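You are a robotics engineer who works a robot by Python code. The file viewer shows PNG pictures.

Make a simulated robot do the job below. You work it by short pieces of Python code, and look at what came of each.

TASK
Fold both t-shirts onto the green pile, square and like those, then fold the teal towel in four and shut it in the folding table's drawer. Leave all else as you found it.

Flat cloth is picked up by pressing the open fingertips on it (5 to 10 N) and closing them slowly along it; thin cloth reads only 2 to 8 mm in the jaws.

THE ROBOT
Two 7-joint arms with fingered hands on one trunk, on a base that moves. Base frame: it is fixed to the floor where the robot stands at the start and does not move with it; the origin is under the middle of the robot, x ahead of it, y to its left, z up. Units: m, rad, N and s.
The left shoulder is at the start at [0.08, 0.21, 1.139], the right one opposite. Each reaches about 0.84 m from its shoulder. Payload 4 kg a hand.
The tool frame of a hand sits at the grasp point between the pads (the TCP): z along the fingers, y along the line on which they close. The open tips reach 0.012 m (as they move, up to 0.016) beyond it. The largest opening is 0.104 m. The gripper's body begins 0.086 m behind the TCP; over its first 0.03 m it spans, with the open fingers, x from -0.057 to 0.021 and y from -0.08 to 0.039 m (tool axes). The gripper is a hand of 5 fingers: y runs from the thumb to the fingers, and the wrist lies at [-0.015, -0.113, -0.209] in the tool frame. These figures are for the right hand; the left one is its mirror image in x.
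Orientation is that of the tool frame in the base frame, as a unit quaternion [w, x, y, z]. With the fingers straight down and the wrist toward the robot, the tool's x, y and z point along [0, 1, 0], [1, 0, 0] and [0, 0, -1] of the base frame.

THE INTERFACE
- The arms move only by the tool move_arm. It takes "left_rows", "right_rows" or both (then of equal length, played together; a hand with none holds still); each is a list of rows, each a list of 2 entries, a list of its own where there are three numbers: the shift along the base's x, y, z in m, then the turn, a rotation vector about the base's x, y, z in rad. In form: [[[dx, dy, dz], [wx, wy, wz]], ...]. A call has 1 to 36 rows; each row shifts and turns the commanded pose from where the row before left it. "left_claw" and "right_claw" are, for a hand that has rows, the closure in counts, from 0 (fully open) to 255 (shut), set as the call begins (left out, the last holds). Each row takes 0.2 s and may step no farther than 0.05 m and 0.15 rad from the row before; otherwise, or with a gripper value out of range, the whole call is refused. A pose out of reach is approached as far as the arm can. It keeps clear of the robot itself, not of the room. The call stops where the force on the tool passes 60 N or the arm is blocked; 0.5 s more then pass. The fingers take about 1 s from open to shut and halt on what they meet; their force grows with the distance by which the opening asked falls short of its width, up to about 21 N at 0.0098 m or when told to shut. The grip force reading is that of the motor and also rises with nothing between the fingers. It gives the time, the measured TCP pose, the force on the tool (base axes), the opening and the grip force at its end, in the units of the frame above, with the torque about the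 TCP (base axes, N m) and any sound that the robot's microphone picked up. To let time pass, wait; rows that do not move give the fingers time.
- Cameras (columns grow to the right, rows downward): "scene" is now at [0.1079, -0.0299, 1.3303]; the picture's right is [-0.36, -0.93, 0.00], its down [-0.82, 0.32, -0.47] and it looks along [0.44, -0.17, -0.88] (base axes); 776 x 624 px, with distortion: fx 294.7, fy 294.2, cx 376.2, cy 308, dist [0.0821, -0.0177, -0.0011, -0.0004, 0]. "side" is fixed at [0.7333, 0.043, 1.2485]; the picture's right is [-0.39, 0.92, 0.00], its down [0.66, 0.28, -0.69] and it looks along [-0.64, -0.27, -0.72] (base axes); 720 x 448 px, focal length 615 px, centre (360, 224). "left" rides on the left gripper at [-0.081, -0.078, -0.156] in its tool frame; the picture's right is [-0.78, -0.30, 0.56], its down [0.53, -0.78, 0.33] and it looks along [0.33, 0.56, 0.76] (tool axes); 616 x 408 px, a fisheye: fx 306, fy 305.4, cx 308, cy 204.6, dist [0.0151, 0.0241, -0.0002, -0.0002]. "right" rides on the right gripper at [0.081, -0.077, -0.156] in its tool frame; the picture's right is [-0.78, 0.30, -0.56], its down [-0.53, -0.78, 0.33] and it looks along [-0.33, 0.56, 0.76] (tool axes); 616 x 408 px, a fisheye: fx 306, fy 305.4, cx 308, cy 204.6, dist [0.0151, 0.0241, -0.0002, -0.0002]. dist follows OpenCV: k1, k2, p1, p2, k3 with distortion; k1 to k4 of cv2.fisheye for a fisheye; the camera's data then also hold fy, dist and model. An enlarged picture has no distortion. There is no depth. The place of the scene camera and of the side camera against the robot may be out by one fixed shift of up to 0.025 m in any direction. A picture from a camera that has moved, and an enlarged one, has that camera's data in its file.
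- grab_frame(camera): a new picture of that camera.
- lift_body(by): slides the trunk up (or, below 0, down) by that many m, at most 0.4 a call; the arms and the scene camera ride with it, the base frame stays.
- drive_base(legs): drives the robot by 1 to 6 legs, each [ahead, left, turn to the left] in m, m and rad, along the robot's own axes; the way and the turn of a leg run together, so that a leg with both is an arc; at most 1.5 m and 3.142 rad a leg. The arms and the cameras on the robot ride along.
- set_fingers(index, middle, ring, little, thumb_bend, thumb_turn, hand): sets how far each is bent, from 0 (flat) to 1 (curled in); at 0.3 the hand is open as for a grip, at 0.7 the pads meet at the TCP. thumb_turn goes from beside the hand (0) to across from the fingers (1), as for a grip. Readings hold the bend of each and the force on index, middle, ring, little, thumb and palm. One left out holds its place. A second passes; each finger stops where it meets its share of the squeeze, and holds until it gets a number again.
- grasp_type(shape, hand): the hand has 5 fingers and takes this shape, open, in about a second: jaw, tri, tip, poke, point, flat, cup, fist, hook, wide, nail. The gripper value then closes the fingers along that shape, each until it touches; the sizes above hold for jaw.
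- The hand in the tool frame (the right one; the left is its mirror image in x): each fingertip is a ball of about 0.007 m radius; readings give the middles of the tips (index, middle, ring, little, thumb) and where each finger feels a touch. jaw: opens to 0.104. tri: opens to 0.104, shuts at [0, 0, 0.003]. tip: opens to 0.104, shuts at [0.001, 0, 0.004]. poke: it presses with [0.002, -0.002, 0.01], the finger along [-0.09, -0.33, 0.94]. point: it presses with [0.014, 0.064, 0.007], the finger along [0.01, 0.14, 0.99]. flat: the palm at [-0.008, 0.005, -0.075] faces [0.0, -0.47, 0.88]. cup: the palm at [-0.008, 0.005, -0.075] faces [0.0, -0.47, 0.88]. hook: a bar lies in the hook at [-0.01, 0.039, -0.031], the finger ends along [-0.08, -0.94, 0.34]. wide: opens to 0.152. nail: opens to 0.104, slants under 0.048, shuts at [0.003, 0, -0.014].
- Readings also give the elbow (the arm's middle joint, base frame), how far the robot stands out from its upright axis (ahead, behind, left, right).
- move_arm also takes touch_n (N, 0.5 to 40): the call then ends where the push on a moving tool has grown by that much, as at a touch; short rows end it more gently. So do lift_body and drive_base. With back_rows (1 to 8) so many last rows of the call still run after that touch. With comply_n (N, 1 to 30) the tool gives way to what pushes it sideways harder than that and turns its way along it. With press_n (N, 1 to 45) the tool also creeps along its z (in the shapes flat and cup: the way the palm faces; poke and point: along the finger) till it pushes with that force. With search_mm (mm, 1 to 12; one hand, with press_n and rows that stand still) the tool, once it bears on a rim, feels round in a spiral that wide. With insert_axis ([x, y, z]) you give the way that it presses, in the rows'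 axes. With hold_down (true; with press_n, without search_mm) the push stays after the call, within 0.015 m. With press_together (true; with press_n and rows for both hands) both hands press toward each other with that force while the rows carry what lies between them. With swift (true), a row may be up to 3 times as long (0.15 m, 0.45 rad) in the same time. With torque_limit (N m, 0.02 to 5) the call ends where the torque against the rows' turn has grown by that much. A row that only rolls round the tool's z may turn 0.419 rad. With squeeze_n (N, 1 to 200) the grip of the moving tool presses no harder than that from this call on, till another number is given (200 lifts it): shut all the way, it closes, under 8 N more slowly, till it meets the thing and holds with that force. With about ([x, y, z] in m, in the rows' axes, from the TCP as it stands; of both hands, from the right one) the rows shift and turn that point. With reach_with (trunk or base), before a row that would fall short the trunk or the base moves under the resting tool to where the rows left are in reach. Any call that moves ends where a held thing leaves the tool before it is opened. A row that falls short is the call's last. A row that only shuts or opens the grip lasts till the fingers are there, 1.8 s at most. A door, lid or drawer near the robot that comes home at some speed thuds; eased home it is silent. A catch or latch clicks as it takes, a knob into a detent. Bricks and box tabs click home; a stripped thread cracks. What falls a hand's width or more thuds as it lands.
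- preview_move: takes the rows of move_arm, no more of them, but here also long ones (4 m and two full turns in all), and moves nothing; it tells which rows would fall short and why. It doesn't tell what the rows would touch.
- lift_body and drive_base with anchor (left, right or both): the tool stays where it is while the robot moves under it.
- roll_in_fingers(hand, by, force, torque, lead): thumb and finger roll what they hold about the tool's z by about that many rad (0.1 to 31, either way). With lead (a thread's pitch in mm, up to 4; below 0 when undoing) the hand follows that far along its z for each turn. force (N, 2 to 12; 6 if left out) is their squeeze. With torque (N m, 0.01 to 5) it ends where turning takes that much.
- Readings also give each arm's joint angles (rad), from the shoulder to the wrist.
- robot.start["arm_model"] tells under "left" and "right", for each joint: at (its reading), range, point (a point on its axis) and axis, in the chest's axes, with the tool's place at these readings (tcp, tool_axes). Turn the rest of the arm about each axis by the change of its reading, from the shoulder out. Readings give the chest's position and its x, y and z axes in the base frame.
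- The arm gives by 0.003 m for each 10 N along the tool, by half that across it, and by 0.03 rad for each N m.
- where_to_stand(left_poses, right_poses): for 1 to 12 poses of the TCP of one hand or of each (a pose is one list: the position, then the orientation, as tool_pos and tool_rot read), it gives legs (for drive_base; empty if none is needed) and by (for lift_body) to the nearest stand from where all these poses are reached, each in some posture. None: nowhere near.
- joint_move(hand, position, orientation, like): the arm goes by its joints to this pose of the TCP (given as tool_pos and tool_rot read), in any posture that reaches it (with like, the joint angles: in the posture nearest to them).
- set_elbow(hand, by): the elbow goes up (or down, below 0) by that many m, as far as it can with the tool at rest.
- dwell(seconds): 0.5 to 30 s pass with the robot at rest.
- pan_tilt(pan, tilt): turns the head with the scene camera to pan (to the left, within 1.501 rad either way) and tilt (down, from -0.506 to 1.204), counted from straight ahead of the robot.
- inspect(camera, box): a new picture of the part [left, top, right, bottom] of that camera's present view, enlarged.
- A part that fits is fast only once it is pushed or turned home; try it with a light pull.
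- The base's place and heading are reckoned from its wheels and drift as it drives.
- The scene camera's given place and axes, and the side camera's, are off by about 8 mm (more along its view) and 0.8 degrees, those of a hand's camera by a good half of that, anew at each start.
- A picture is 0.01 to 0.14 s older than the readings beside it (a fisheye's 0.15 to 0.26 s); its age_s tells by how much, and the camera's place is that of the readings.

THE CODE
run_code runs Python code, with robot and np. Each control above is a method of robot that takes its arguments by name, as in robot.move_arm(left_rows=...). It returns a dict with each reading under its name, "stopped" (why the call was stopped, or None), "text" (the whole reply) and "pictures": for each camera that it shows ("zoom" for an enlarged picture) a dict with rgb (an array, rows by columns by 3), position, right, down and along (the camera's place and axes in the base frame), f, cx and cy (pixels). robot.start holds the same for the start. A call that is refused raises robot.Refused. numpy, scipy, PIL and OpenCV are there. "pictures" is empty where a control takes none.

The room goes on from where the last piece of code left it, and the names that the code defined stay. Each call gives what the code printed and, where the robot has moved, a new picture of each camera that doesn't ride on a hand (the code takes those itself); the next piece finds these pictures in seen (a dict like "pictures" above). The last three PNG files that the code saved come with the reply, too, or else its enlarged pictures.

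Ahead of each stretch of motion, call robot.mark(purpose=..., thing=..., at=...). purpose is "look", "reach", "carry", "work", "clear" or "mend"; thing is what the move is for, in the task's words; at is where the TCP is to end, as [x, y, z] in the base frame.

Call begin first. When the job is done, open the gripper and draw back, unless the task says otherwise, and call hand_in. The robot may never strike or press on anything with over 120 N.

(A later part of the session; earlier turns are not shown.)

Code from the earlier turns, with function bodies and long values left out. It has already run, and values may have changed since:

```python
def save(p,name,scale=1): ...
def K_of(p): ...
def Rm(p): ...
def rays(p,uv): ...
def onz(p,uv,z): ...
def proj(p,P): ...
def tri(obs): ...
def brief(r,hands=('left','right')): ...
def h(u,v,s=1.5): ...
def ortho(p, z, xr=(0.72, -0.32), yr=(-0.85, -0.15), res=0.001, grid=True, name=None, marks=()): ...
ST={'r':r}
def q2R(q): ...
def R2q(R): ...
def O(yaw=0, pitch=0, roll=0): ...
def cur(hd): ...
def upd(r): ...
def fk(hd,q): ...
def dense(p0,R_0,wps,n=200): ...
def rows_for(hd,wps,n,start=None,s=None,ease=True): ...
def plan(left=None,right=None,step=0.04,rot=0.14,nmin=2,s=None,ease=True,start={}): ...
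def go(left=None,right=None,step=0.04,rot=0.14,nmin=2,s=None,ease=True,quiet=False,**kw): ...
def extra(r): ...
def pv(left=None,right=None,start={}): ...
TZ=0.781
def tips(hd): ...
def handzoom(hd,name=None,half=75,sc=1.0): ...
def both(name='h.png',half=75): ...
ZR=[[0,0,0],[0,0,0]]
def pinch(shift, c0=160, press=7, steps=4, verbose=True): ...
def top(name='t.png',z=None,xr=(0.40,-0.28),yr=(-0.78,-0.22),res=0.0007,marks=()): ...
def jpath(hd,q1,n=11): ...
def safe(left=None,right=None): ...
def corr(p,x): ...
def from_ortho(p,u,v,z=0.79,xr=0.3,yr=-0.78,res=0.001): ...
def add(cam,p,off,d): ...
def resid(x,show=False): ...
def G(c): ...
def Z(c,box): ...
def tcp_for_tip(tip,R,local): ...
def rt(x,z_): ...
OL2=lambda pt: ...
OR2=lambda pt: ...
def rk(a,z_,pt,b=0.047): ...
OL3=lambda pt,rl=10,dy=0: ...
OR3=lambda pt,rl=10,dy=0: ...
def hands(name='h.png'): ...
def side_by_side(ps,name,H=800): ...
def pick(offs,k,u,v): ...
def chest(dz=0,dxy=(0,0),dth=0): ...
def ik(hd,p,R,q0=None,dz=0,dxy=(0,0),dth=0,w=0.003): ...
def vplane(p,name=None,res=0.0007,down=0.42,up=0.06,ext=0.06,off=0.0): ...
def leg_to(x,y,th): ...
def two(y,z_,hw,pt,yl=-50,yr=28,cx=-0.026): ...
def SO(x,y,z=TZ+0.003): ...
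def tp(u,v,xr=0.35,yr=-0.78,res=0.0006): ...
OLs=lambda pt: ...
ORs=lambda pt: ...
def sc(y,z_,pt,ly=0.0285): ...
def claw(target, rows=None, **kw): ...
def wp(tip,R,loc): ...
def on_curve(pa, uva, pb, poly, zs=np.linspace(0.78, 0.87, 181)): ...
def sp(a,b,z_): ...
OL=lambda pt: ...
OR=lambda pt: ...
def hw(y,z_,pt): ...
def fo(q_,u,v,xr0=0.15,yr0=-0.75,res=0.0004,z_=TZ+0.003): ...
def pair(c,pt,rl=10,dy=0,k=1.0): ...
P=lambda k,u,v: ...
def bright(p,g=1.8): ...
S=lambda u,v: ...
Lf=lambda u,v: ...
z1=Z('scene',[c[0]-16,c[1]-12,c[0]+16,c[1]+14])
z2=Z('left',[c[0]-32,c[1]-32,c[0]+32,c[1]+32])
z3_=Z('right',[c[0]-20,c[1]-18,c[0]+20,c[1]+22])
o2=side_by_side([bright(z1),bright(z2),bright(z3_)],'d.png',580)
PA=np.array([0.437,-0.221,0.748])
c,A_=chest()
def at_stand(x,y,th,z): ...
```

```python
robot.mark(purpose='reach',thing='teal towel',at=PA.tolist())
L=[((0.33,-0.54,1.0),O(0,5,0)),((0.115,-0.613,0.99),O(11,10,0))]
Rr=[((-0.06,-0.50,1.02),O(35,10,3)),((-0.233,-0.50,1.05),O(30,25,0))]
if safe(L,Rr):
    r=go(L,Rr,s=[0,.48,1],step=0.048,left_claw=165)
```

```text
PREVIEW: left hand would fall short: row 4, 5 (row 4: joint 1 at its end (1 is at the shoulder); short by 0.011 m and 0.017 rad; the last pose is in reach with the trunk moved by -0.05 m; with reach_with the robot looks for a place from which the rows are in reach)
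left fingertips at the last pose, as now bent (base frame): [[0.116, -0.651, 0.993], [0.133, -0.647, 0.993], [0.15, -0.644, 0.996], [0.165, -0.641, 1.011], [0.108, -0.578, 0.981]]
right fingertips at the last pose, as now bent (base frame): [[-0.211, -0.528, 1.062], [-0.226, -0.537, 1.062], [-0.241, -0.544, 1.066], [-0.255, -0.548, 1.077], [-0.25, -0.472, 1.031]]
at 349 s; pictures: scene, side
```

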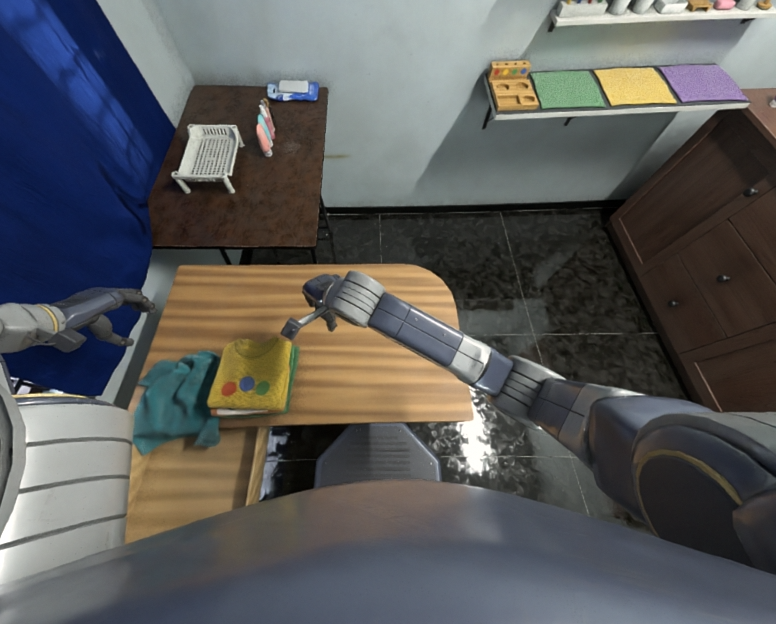

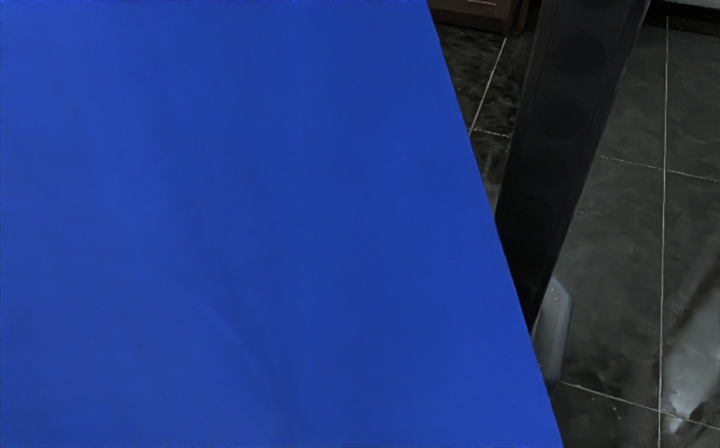

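```python
tgt=(0.115,-0.60,1.0); Rt=O(11,10,0)
for q0 in ([0.15,0.3,-0.56,1.4,-0.43,-1.0,0.7],[-0.2,0.4,0.0,1.3,0.0,-1.0,0.3],[-0.5,0.4,0.5,1.3,0.3,-1.0,0.0]):
    q,e,el,wr=ik('left',tgt,Rt,q0=np.array(q0)); print(q.round(2),round(e,4),el.round(2)); jpath('left',q,7)
```

```text
[ 0.17  0.16 -0.56  1.71 -0.37 -1.16  0.62] 0.0 [ 0.21 -0.19  1.09]
    0.0 [ 0.499 -0.439  0.992] elbow [ 0.37 -0.08  1.16] z [-0.04  0.   -1.  ]
    0.2 [ 0.409 -0.372  0.886] elbow [ 0.33 -0.06  1.13] z [-0.16  0.29 -0.94]
    0.3 [ 0.304 -0.349  0.834] elbow [ 0.28 -0.06  1.12] z [-0.22  0.43 -0.88]
    0.5 [ 0.212 -0.376  0.826] elbow [ 0.24 -0.07  1.1 ] z [-0.22  0.45 -0.87]
    0.7 [ 0.149 -0.441  0.855] elbow [ 0.21 -0.1   1.09] z [-0.17  0.34 -0.92]
    0.8 [ 0.119 -0.524  0.915] elbow [ 0.2  -0.15  1.09] z [-0.09  0.13 -0.99]
    1.0 [ 0.115 -0.6    1.   ] elbow [ 0.21 -0.19  1.09] z [ 0.03 -0.17 -0.98]
[-0.28  0.14 -0.06  1.71 -0.4  -1.13  0.55] 0.0001 [ 0.19 -0.18  1.09]
    0.0 [ 0.499 -0.439  0.992] elbow [ 0.37 -0.08  1.16] z [-0.04  0.   -1.  ]
    0.2 [ 0.422 -0.392  0.9  ] elbow [ 0.33 -0.07  1.13] z [-0.12  0.25 -0.96]
    0.3 [ 0.336 -0.375  0.849] elbow [ 0.29 -0.07  1.12] z [-0.15  0.38 -0.91]
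    0.5 [ 0.255 -0.396  0.835] elbow [ 0.25 -0.08  1.1 ] z [-0.14  0.41 -0.9 ]
    0.7 [ 0.19  -0.449  0.855] elbow [ 0.22 -0.11  1.09] z [-0.09  0.32 -0.94]
    0.8 [ 0.143 -0.523  0.91 ] elbow [ 0.2  -0.14  1.09] z [-0.03  0.12 -0.99]
    1.0 [ 0.115 -0.6    1.   ] elbow [ 0.19 -0.18  1.09] z [ 0.03 -0.17 -0.98]
[-0.68  0.15  0.39  1.71 -0.43 -1.11  0.5 ] 0.0001 [ 0.17 -0.18  1.09]
    0.0 [ 0.499 -0.439  0.992] elbow [ 0.37 -0.08  1.16] z [-0.04  0.   -1.  ]
    0.2 [ 0.43  -0.411  0.912] elbow [ 0.34 -0.08  1.13] z [-0.1   0.21 -0.97]
    0.3 [ 0.356 -0.404  0.865] elbow [ 0.3  -0.08  1.11] z [-0.1   0.33 -0.94]
    0.5 [ 0.283 -0.424  0.849] elbow [ 0.26 -0.09  1.1 ] z [-0.08  0.35 -0.93]
    0.7 [ 0.217 -0.469  0.865] elbow [ 0.23 -0.12  1.09] z [-0.04  0.27 -0.96]
    0.8 [ 0.161 -0.532  0.915] elbow [ 0.2  -0.14  1.09] z [ 0.    0.09 -1.  ]
    1.0 [ 0.115 -0.6    1.   ] elbow [ 0.17 -0.18  1.09] z [ 0.03 -0.17 -0.98]
at 349 s; pictures: none, as the robot has not moved
```

```python
Rr=[((-0.03,-0.48,1.02),O(35,8,3)),((-0.15,-0.49,1.04),O(33,16,2)),((-0.233,-0.50,1.05),O(30,25,0))]
for mid in ((0.16,-0.50),(0.14,-0.46),(0.11,-0.42)):
    L=[((0.31,-0.44,1.0),O(-3,5,0)),((*mid,1.0),O(4,8,0)),((0.115,-0.613,0.99),O(11,10,0))]
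    print(mid,safe(L,Rr))
```

```text
(0.16, -0.5) True
(0.14, -0.46) True
(0.11, -0.42) True
at 349 s; pictures: scene, side
```

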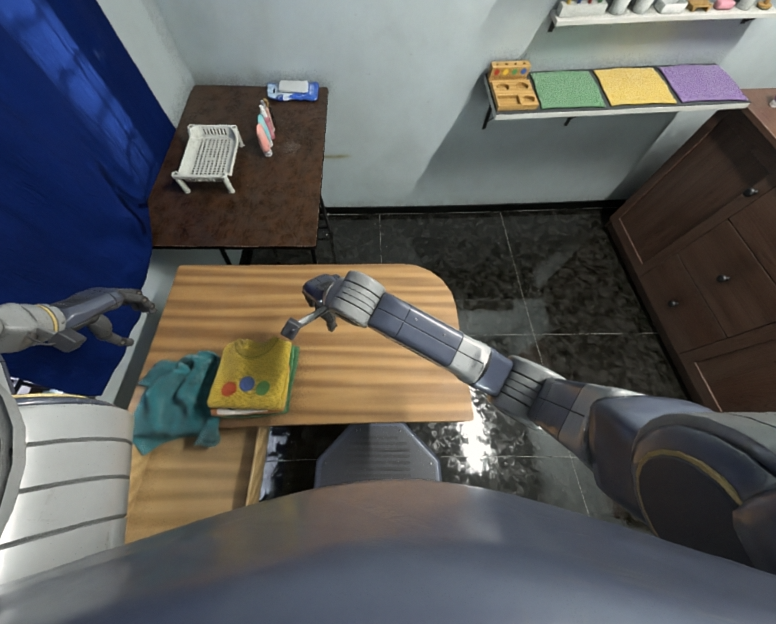

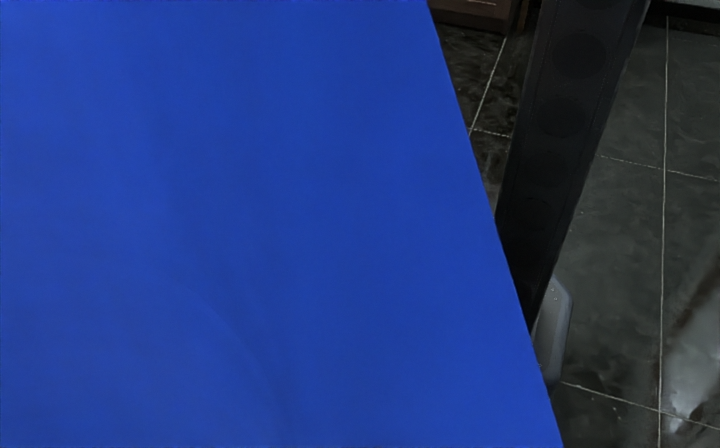

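```python
L=[((0.31,-0.435,1.0),O(-3,5,0)),((0.145,-0.47,1.0),O(4,8,0)),((0.115,-0.613,0.99),O(11,10,0))]
if safe(L,Rr):
    r=go(L,Rr,s=[0,.36,.69,1],step=0.048,left_claw=165)
    q=r['left_joint angles']
    if not r['stopped'] and q[1]>0:
        lg=leg_to(-0.04,0.03,-0.70); print(lg)
        r=upd(robot.drive_base(legs=[lg])); brief(r)
        if not r['stopped']:
            r=upd(robot.lift_body(by=-0.085)); brief(r)
        a,b=hands()
```

```text
rows 16
t=353.0 stopped=None base=[-0.0186, -0.086, -1.554] chest=[-0.0171, -0.0862, 1.386]
 left: pos=[0.1149, -0.6142, 0.9897] rot=[0.086, 0.992, 0.096, 0.009] F=[-0.3, 0.2, 0.2] w=0.0364 gf=0.1 ff=[0.0, 0.1, 0.0, 0.0, 0.0, 0.0] elbow=[0.1826, -0.1887, 1.0861] q=[-0.347, 0.164, 0.042, 1.648, -0.405, -1.086, 0.538]
 right: pos=[-0.2339, -0.5006, 1.0495] rot=[0.206, 0.944, 0.253, 0.055] F=[0.1, -0.5, -0.5] w=0.0593 gf=0.1 ff=[0.0, 0.0, 0.0, 0.1, 0.0, 0.0] elbow=[-0.1726, -0.1158, 1.0954] q=[0.88, -0.188, -0.248, 2.021, 0.923, -1.354, -1.133]
   > left joints allow a turn about the tool's z of: [3.665, -2.793]
   > right joints allow a turn about the tool's z of: [2.269, -4.712]
[-0.11748928299129563, 0.031426430920568287, 0.8540000000000001]
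t=355.8 stopped=None base=[-0.0346, 0.0321, -0.679] chest=[-0.037, 0.03, 1.3857]
 left: pos=[0.455, -0.2041, 0.9894] rot=[0.073, 0.857, 0.509, 0.045] F=[0.3, -0.9, 0.0] w=0.0364 gf=0.1 ff=[0.0, 0.0, 0.0, 0.0, 0.0, 0.0] elbow=[0.1668, 0.1172, 1.0856] q=[-0.346, 0.164, 0.044, 1.648, -0.403, -1.086, 0.534]
 right: pos=[0.1453, -0.4011, 1.0494] rot=[0.164, 0.746, 0.63, 0.138] F=[0.5, -0.6, 0.9] w=0.0593 gf=0.2 ff=[0.1, 0.0, 0.1, 0.0, 0.0, 0.0] elbow=[-0.1153, -0.1064, 1.0922] q=[0.878, -0.188, -0.248, 2.021, 0.923, -1.354, -1.133]
t=357.4 stopped=None base=[-0.0346, 0.0321, -0.679] chest=[-0.0371, 0.0316, 1.2999]
 left: pos=[0.454, -0.2028, 0.9067] rot=[0.074, 0.857, 0.508, 0.045] F=[0.1, -0.1, -0.7] w=0.0364 gf=0.0 ff=[0.1, 0.0, 0.0, 0.0, 0.0, 0.0] elbow=[0.1677, 0.1192, 1.0023] q=[-0.351, 0.164, 0.047, 1.651, -0.403, -1.087, 0.534]
 right: pos=[0.1448, -0.4005, 0.9665] rot=[0.165, 0.746, 0.63, 0.137] F=[-0.8, -0.1, -0.2] w=0.0593 gf=0.0 ff=[0.0, 0.0, 0.1, 0.0, 0.0, 0.0] elbow=[-0.1161, -0.1054, 1.01] q=[0.887, -0.188, -0.255, 2.025, 0.922, -1.358, -1.131]
at 357 s; pictures: scene, side, h.png
```

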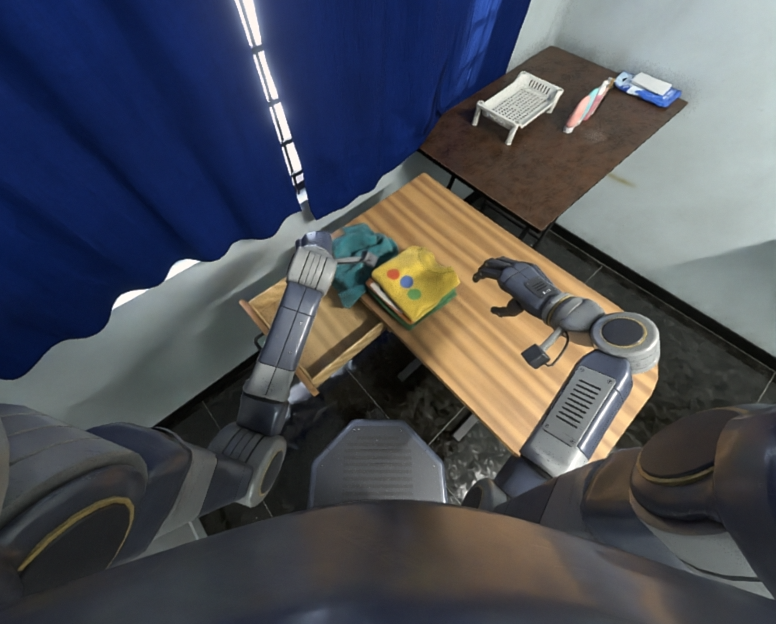

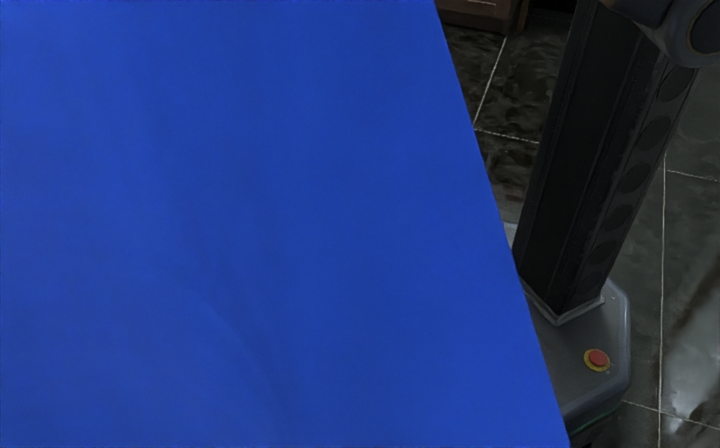

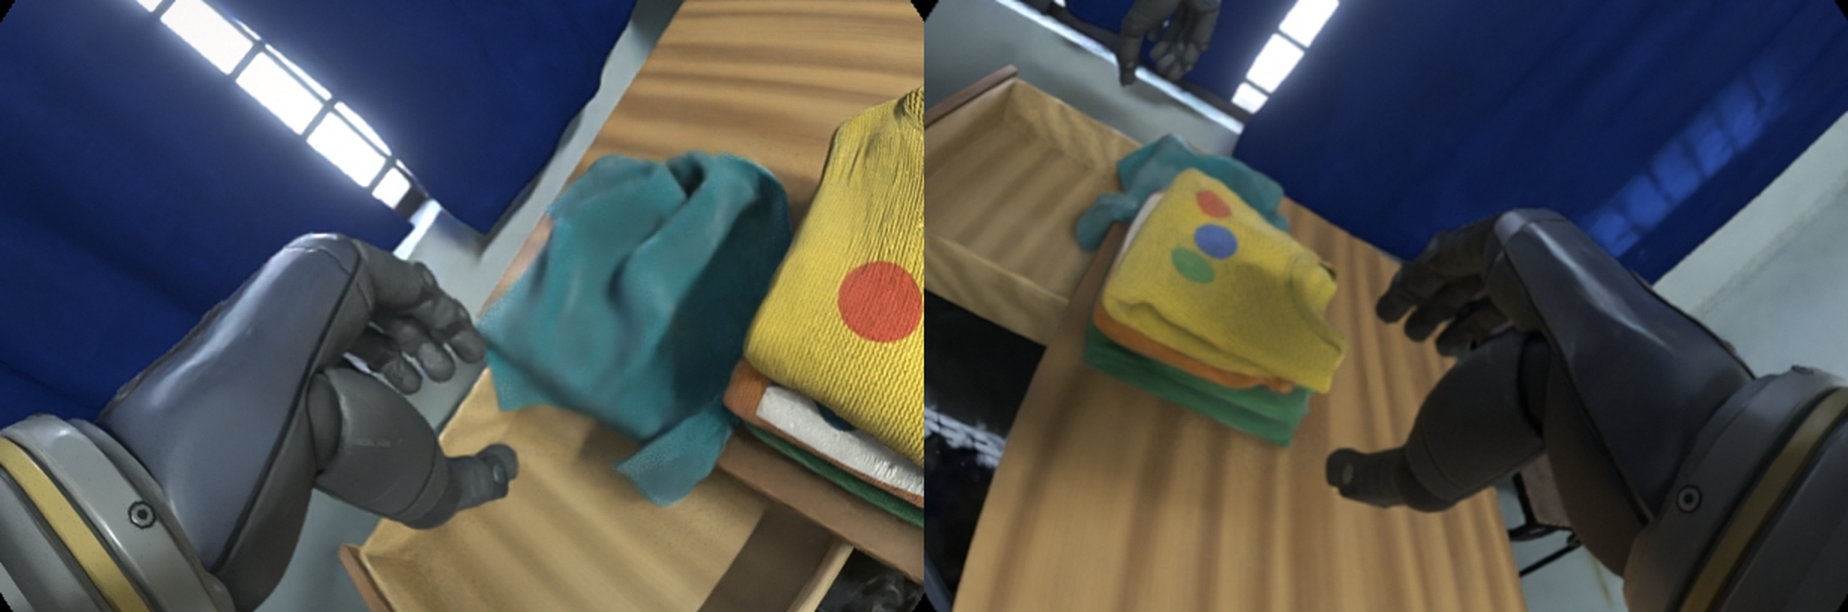

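```python
X=np.array([[0.43,-0.23,0.76]])
def zoom_at(cam,X,half):
    p=G(cam); c=proj(p,np.array([X]))[0]; W_,H_=(776,624) if cam=='scene' else (616,408)
    return Z(cam,[max(0,c[0]-half),max(0,c[1]-half),min(W_,c[0]+half),min(H_,c[1]+half)])
z1=zoom_at('scene',X[0],20); z2=zoom_at('left',X[0],65); z3_=zoom_at('right',X[0],32)
o2=side_by_side([bright(z1,1.5),bright(z2,1.5),bright(z3_,1.5)],'d.png',580); print(o2)
for p in (z1,z2,z3_): print(proj(p,np.array([[0.447,-0.218,0.751],[0.416,-0.212,0.727]])).round())
```

```text
[(0, 0.9235668789808917), (716, 0.9415584415584416), (1296, 0.9415584415584416)]
[[286. 321.]
 [370. 513.]]
[[189. 269.]
 [306. 383.]]
[[299. 295.]
 [173. 425.]]
at 357 s; pictures: d.png
```

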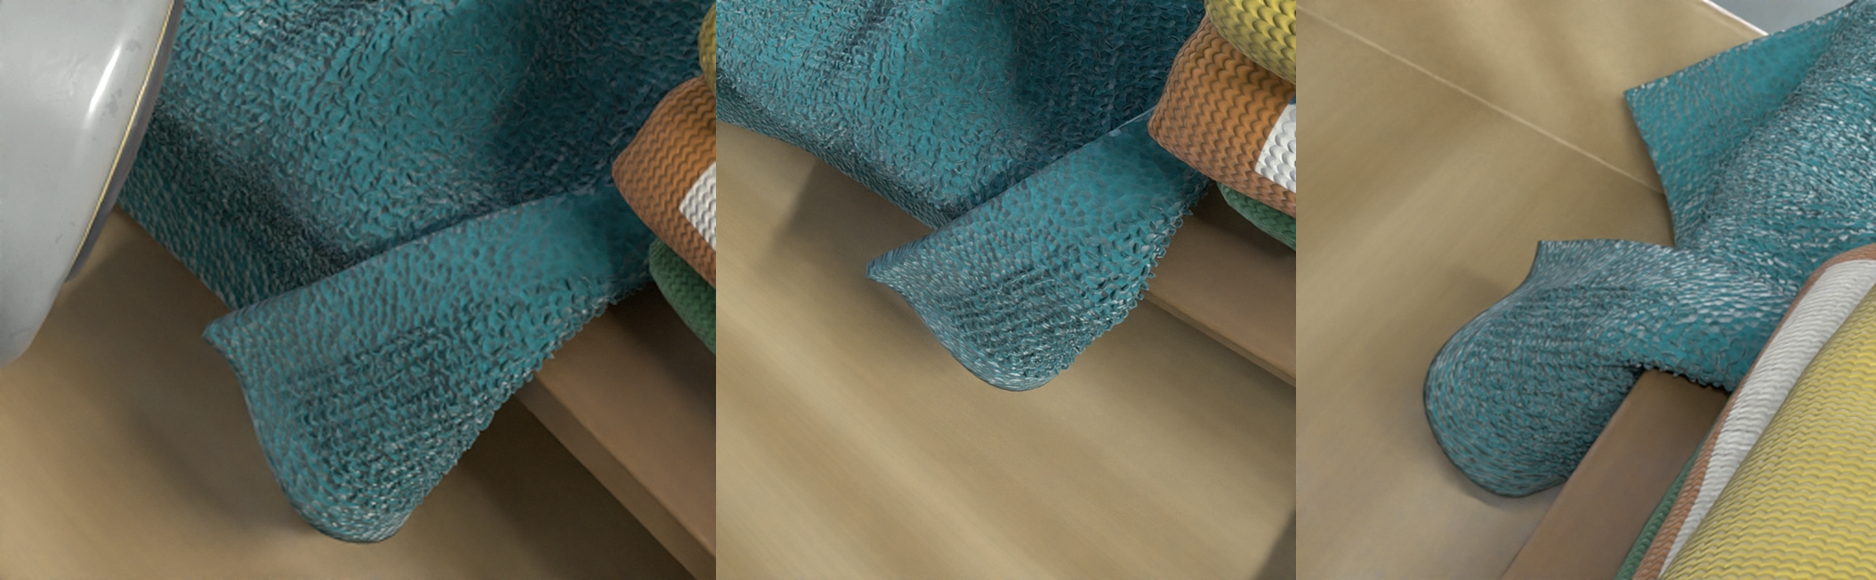

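```python
Q=lambda k,u,v: ([z1,z2,z3_][k],pick(o2,k,u,v))
X,e=tri([Q(0,207,335),Q(1,869,273),Q(2,1540,242)]); print('A',X.round(4),np.round(e,4)); TA=X
for pr_ in ((0,1),(0,2),(1,2)):
    o=[Q(0,207,335),Q(1,869,273),Q(2,1540,242)]; print(pr_,tri([o[i] for i in pr_])[0].round(4))
zs=np.linspace(0.69,0.86,341)
edge=[pick(o2,2,*p) for p in ((1540,242),(1600,240),(1660,244),(1720,257),(1790,280))]
for p in ((920,238),(970,210),(1020,180),(1080,148)): print('long edge',on_curve(z2,pick(o2,1,*p),z3_,edge,zs))
near=[pick(o2,2,*p) for p in ((1540,242),(1530,275),(1500,300),(1460,327),(1435,355),(1424,395),(1432,440),(1460,478),(1510,497),(1560,487))]
for p in ((900,292),(922,325),(950,360),(985,383),(1020,391)): print('short edge',on_curve(z2,pick(o2,1,*p),z3_,near,zs))
print('table edge',onz(z2,[pick(o2,1,1152,290),pick(o2,1,1290,372)],TZ).round(3),onz(z1,[pick(o2,0,537,372),pick(o2,0,712,545)],TZ).round(3),onz(z3_,[pick(o2,2,1640,375),pick(o2,2,1520,575)],TZ).round(3))
print(tips('left').round(3))
```

```text
A [ 0.4491 -0.2069  0.7514] [0.0036 0.002  0.0023]
(0, 1) [ 0.4563 -0.2078  0.7338]
(0, 2) [ 0.4482 -0.2059  0.7523]
(1, 2) [ 0.4477 -0.2088  0.7551]
long edge (array([ 0.4336, -0.2261,  0.777 ]), np.float64(0.5))
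long edge (array([ 0.4227, -0.239 ,  0.7905]), np.float64(0.5))
long edge (array([ 0.414 , -0.2508,  0.8005]), np.float64(0.3))
long edge (array([ 0.4047, -0.2629,  0.81  ]), np.float64(8.2))
short edge (array([ 0.4402, -0.2102,  0.7495]), np.float64(0.1))
short edge (array([ 0.434 , -0.2062,  0.7395]), np.float64(0.0))
short edge (array([ 0.4296, -0.2019,  0.7185]), np.float64(0.0))
short edge (array([ 0.4134, -0.2048,  0.7385]), np.float64(3.8))
short edge (array([ 0.4012, -0.2103,  0.757 ]), np.float64(0.0))
table edge [[ 0.386 -0.248  0.781]
 [ 0.36  -0.249  0.781]] [[ 0.385 -0.241  0.781]
 [ 0.335 -0.244  0.781]] [[ 0.387 -0.246  0.781]
 [ 0.317 -0.252  0.781]]
[[ 0.475 -0.221  0.907]
 [ 0.481 -0.206  0.908]
 [ 0.49  -0.191  0.912]
 [ 0.497 -0.177  0.924]
 [ 0.431 -0.19   0.899]]
at 357 s; pictures: none, as the robot has not moved
```

```python
PA=np.array([0.434,-0.211,0.757]); RA=O(70,15,0)
robot.mark(purpose='reach',thing='teal towel',at=PA.tolist())
L=[(PA+[0.008,0.004,0.075],O(68,14,0)),(PA+[0.004,0.002,0.035],RA)]
if safe(L+[(PA,RA)],None):
    r=go(L,None,s=[0,.6,1],step=0.03,quiet=True)
    r=go([(PA,RA)],None,step=0.008,touch_n=3)
    print(tips('left').round(3))
    z1=zoom_at('scene',PA,22); z2=handzoom('left',half=90); z3_=zoom_at('right',PA,36)
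    o2=side_by_side([bright(z1,1.5),bright(z2,1.5),bright(z3_,1.5)],'d.png',580)
```

```text
> left joints allow a turn about the tool's z of: [0.349, -2.269]
rows 6
t=361.6 stopped=None base=[-0.0346, 0.0321, -0.679] chest=[-0.0371, 0.0316, 1.2999]
 left: pos=[0.4324, -0.2114, 0.7558] rot=[0.107, 0.811, 0.57, 0.074] F=[-0.1, 0.0, 0.5] w=0.0364 gf=0.1 ff=[0.0, 0.1, 0.0, 0.0, 0.1, 0.0] elbow=[0.1643, 0.126, 1.0012] q=[-0.452, 0.134, -0.023, 1.131, -0.929, -0.789, 1.333]
   > left joints allow a turn about the tool's z of: [0.349, -1.92]
[[ 0.455 -0.226  0.758]
 [ 0.461 -0.21   0.758]
 [ 0.465 -0.194  0.763]
 [ 0.469 -0.178  0.775]
 [ 0.409 -0.203  0.746]]
at 362 s; pictures: scene, side, d.png
```

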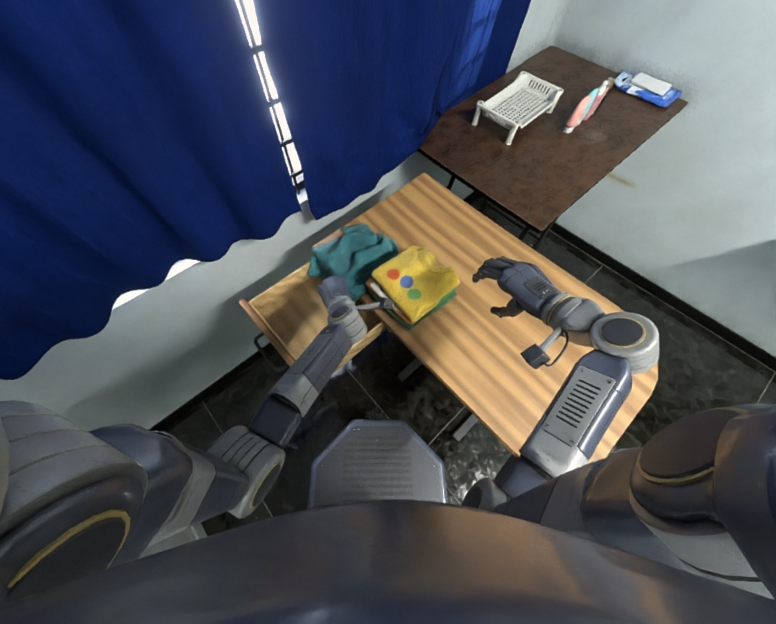

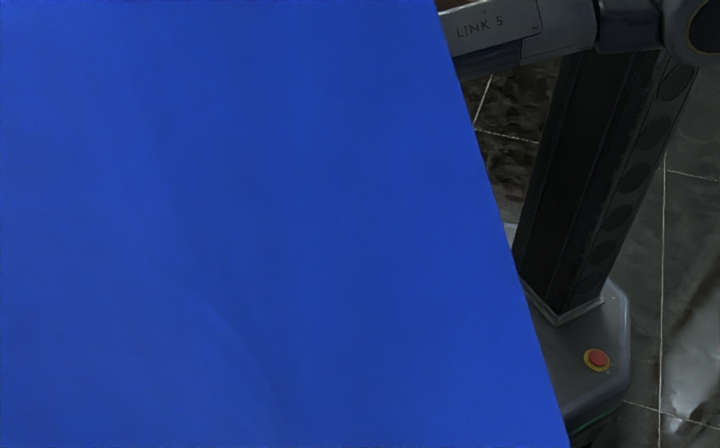

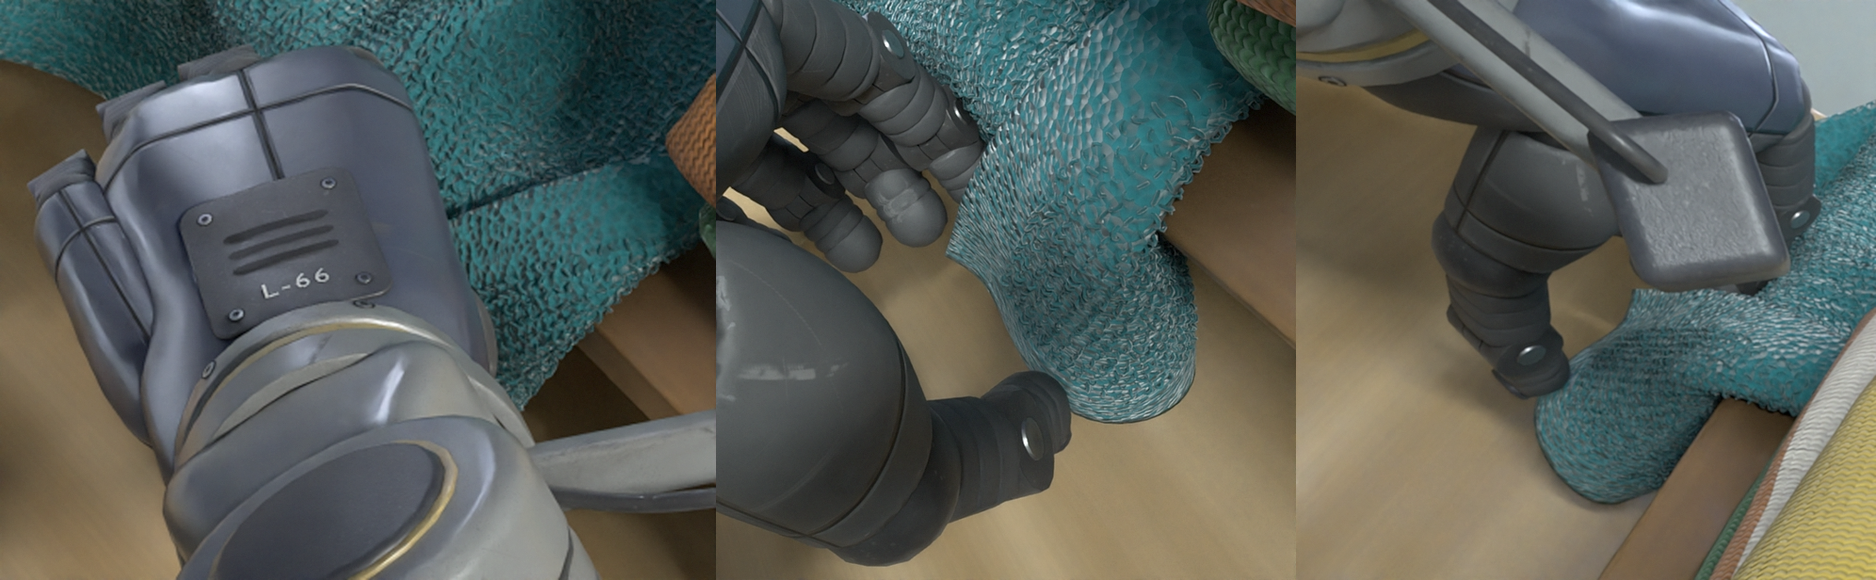

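```python
rows={'left':[[[0,0,0],[0,0,0]],[[-0.0005,-0.002,0],[0,0,0]],[[-0.0005,-0.002,0],[0,0,0]],ZR,ZR]}
r=claw({'left':255},rows); brief(r,['left'])
if r['left_grasp_force']<5: r=claw({'left':255}); brief(r,['left'])
z2=handzoom('left',half=90); z3_=zoom_at('right',PA,36)
o2=side_by_side([bright(z2,1.5),bright(z3_,1.5)],'d.png',700)
```

```text
t=363.2 stopped=None base=[-0.0346, 0.0321, -0.679] chest=[-0.0371, 0.0316, 1.2999]
 left: pos=[0.4315, -0.2161, 0.7572] rot=[0.107, 0.811, 0.57, 0.074] F=[0.6, 0.2, -0.6] w=0.0 gf=0.1 ff=[0.1, 0.0, 0.0, 0.0, 0.0, 0.0] elbow=[0.1667, 0.1266, 0.9995] q=[-0.457, 0.145, -0.026, 1.122, -0.929, -0.796, 1.337]
t=364.6 stopped=None base=[-0.0346, 0.0321, -0.679] chest=[-0.037, 0.0315, 1.2999]
 left: pos=[0.4315, -0.216, 0.757] rot=[0.107, 0.811, 0.57, 0.074] F=[0.0, -0.7, -0.3] w=0.0 gf=20.8 ff=[0.0, 0.1, 0.1, 0.1, 0.0, 0.0] elbow=[0.1667, 0.1266, 0.9995] q=[-0.457, 0.145, -0.026, 1.122, -0.929, -0.796, 1.337]
at 365 s; pictures: scene, side, d.png
```

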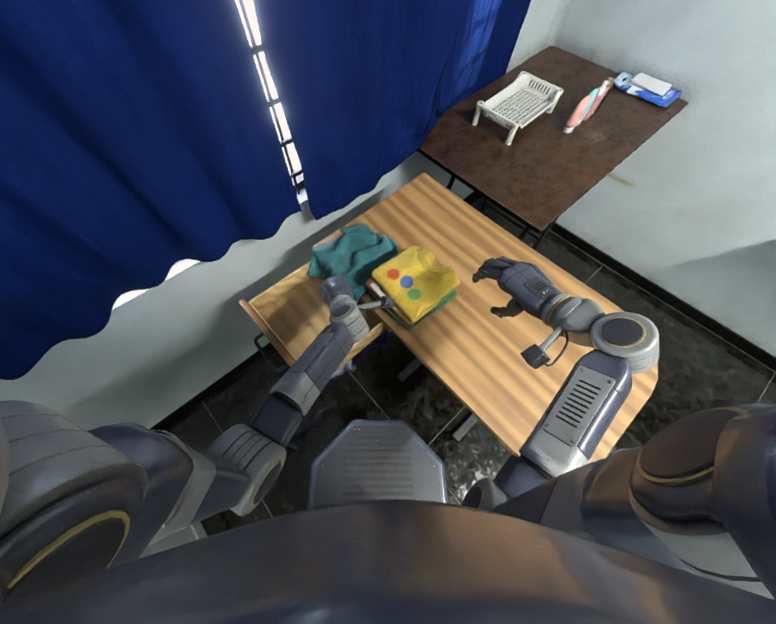

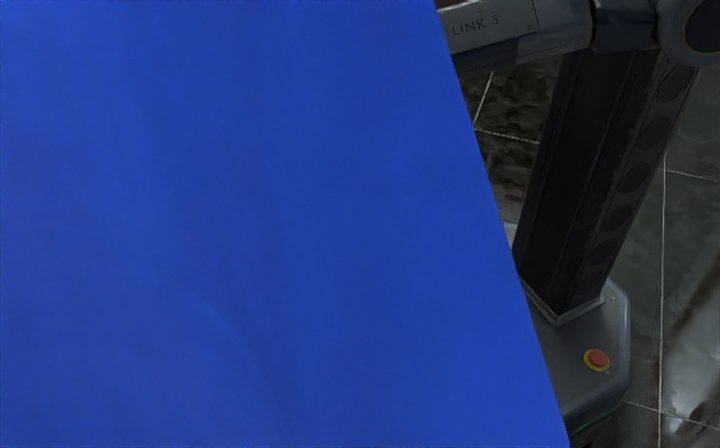

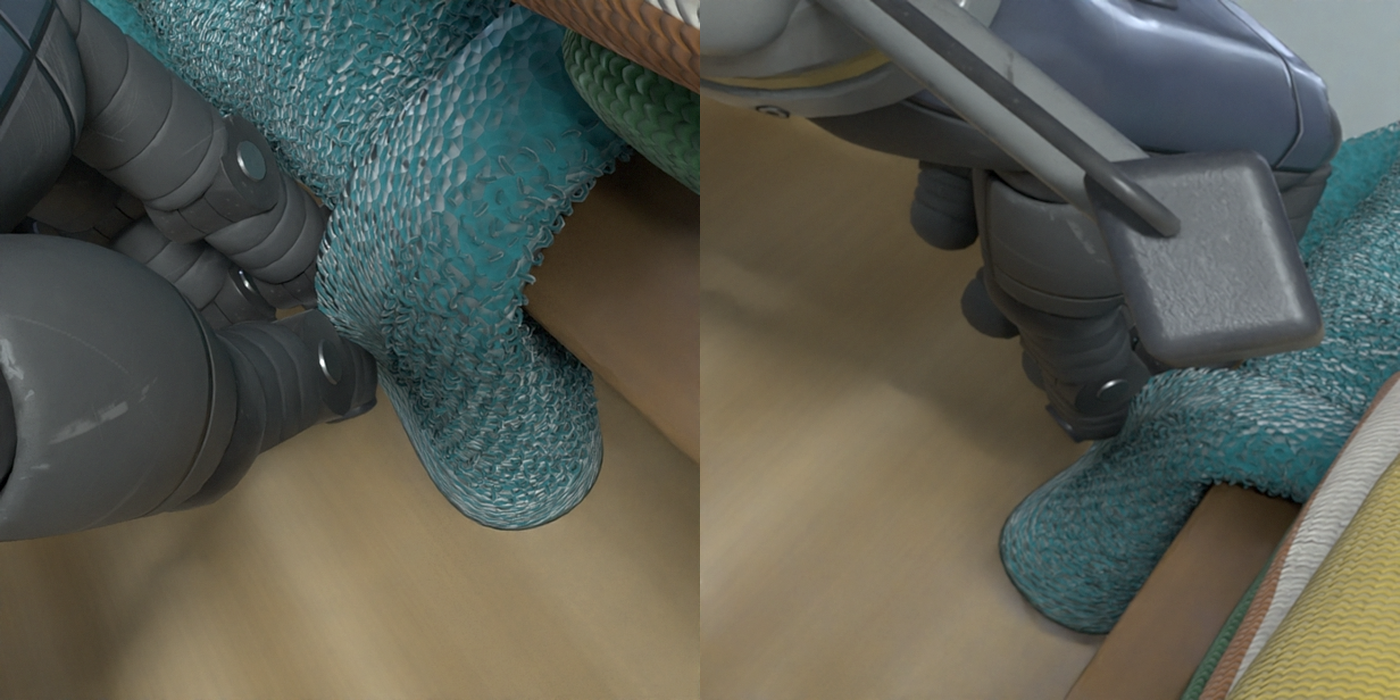

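```python
robot.mark(purpose='carry',thing='teal towel',at=[0.47,-0.22,1.15])
L=[((0.452,-0.216,0.80),O(68,18,0)),((0.48,-0.235,0.87),O(64,24,0))]
if safe(L,None):
    r=go(L,None,s=[0,.4,1],step=0.025)
    a,b=hands(); z1=zoom_at('scene',(0.45,-0.3,0.82),60); save(bright(z1,1.4),'a.png',1.2)
```

```text
rows 7
t=366.5 stopped=None base=[-0.0346, 0.0321, -0.679] chest=[-0.0369, 0.0315, 1.2999]
 left: pos=[0.4808, -0.2359, 0.8699] rot=[0.177, 0.83, 0.518, 0.111] F=[-0.3, 0.6, -0.6] w=0.0 gf=20.6 ff=[0.0, 0.0, 0.0, 0.1, 0.0, 0.0] elbow=[0.167, 0.1241, 1.0008] q=[-0.377, 0.15, 0.002, 1.4, -0.815, -0.747, 0.977]
   > left joints allow a turn about the tool's z of: [0.349, -2.443]
at 367 s; pictures: scene, side, h.png, a.png
```

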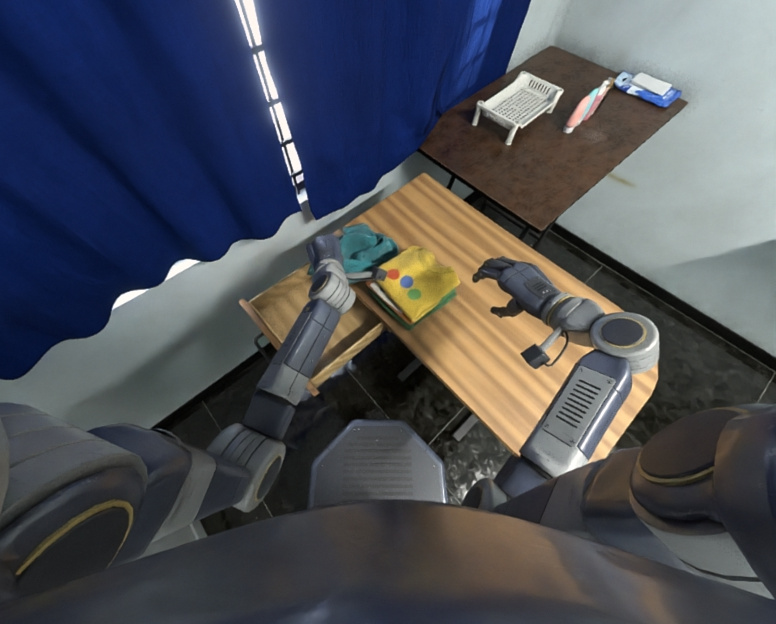

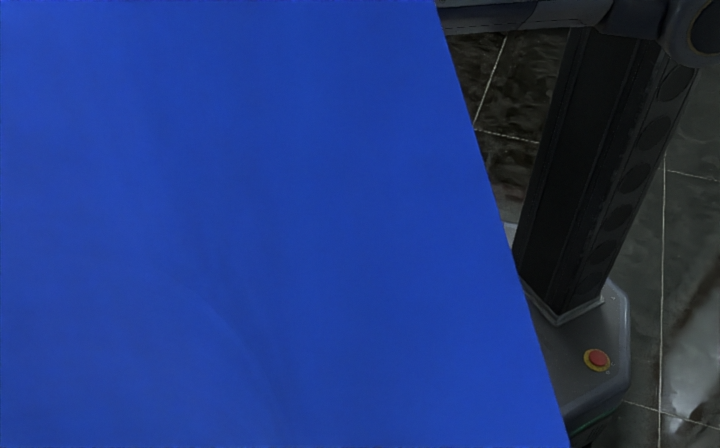

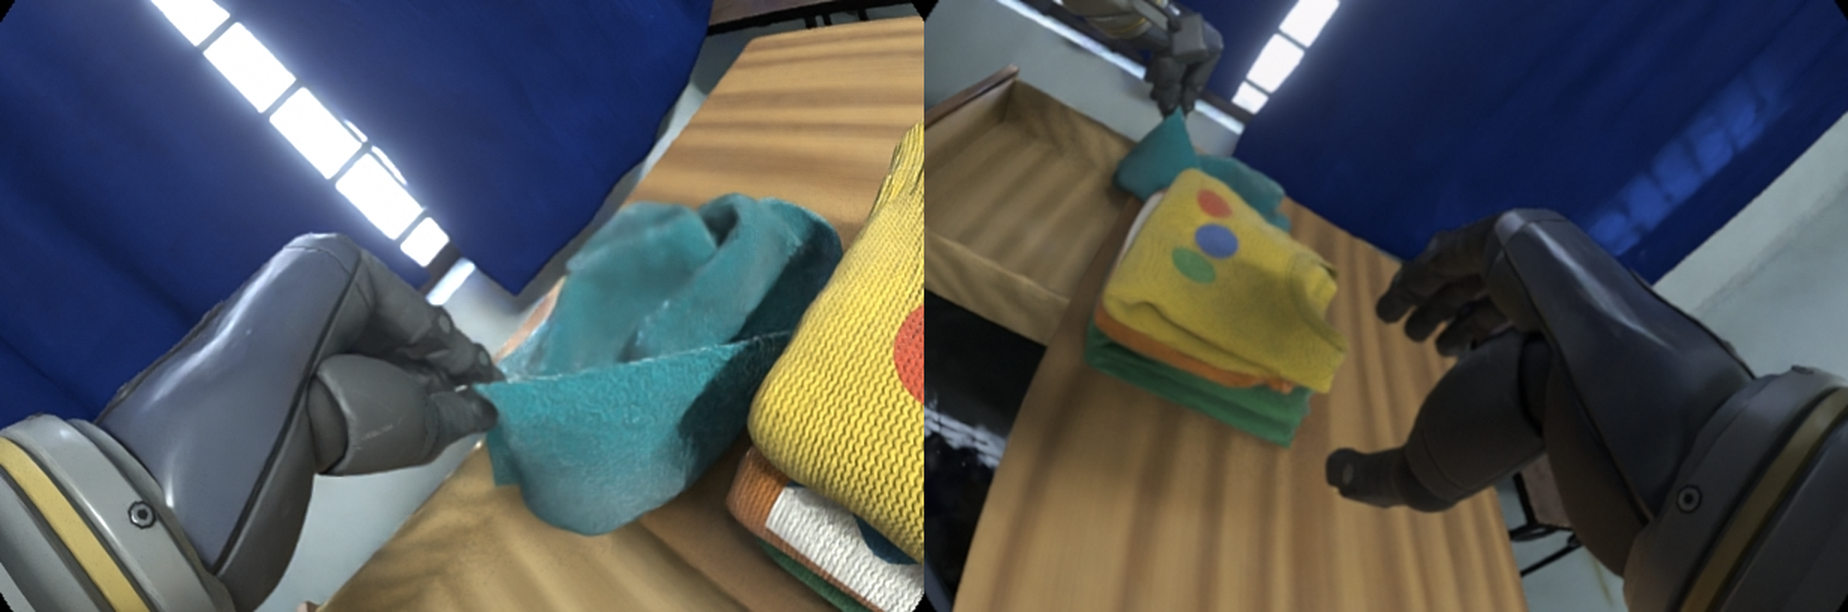

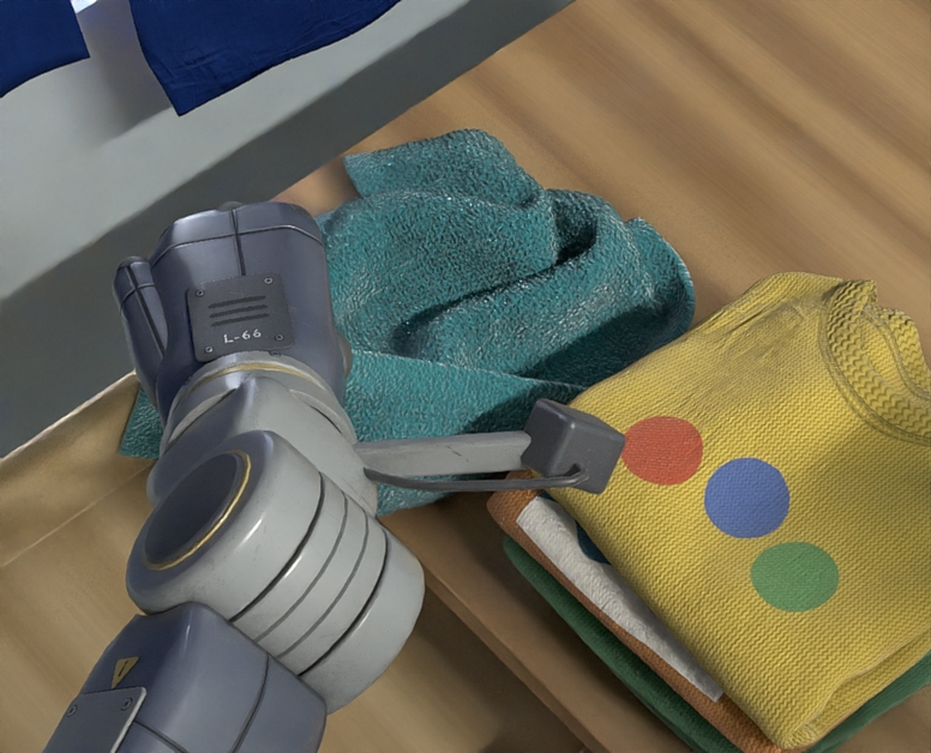

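```python
L=[((0.515,-0.27,0.95),O(60,35,0)),((0.525,-0.29,1.05),O(55,50,0)),((0.52,-0.29,1.16),O(50,65,0))]
if safe(L,None):
    r=go(L,None,s=[0,.32,.65,1],step=0.035)
    a,b=hands(); z1=zoom_at('scene',(0.5,-0.3,0.98),90); save(bright(z1,1.4),'a.png',1.4)
```

```text
rows 12
t=369.5 stopped=None base=[-0.0346, 0.0321, -0.679] chest=[-0.0367, 0.0314, 1.2999]
 left: pos=[0.5194, -0.2887, 1.1597] rot=[0.486, 0.765, 0.355, 0.228] F=[0.0, 0.0, 0.0] w=0.0 gf=21.1 ff=[0.0, 0.0, 0.0, 0.0, 0.0, 0.0] elbow=[0.1947, 0.0957, 1.0068] q=[-0.264, 0.276, -0.012, 1.712, -0.915, -0.321, 0.833]
   > left joints allow a turn about the tool's z of: [0.0, -4.363]
at 372 s; pictures: scene, side, h.png, a.png
```

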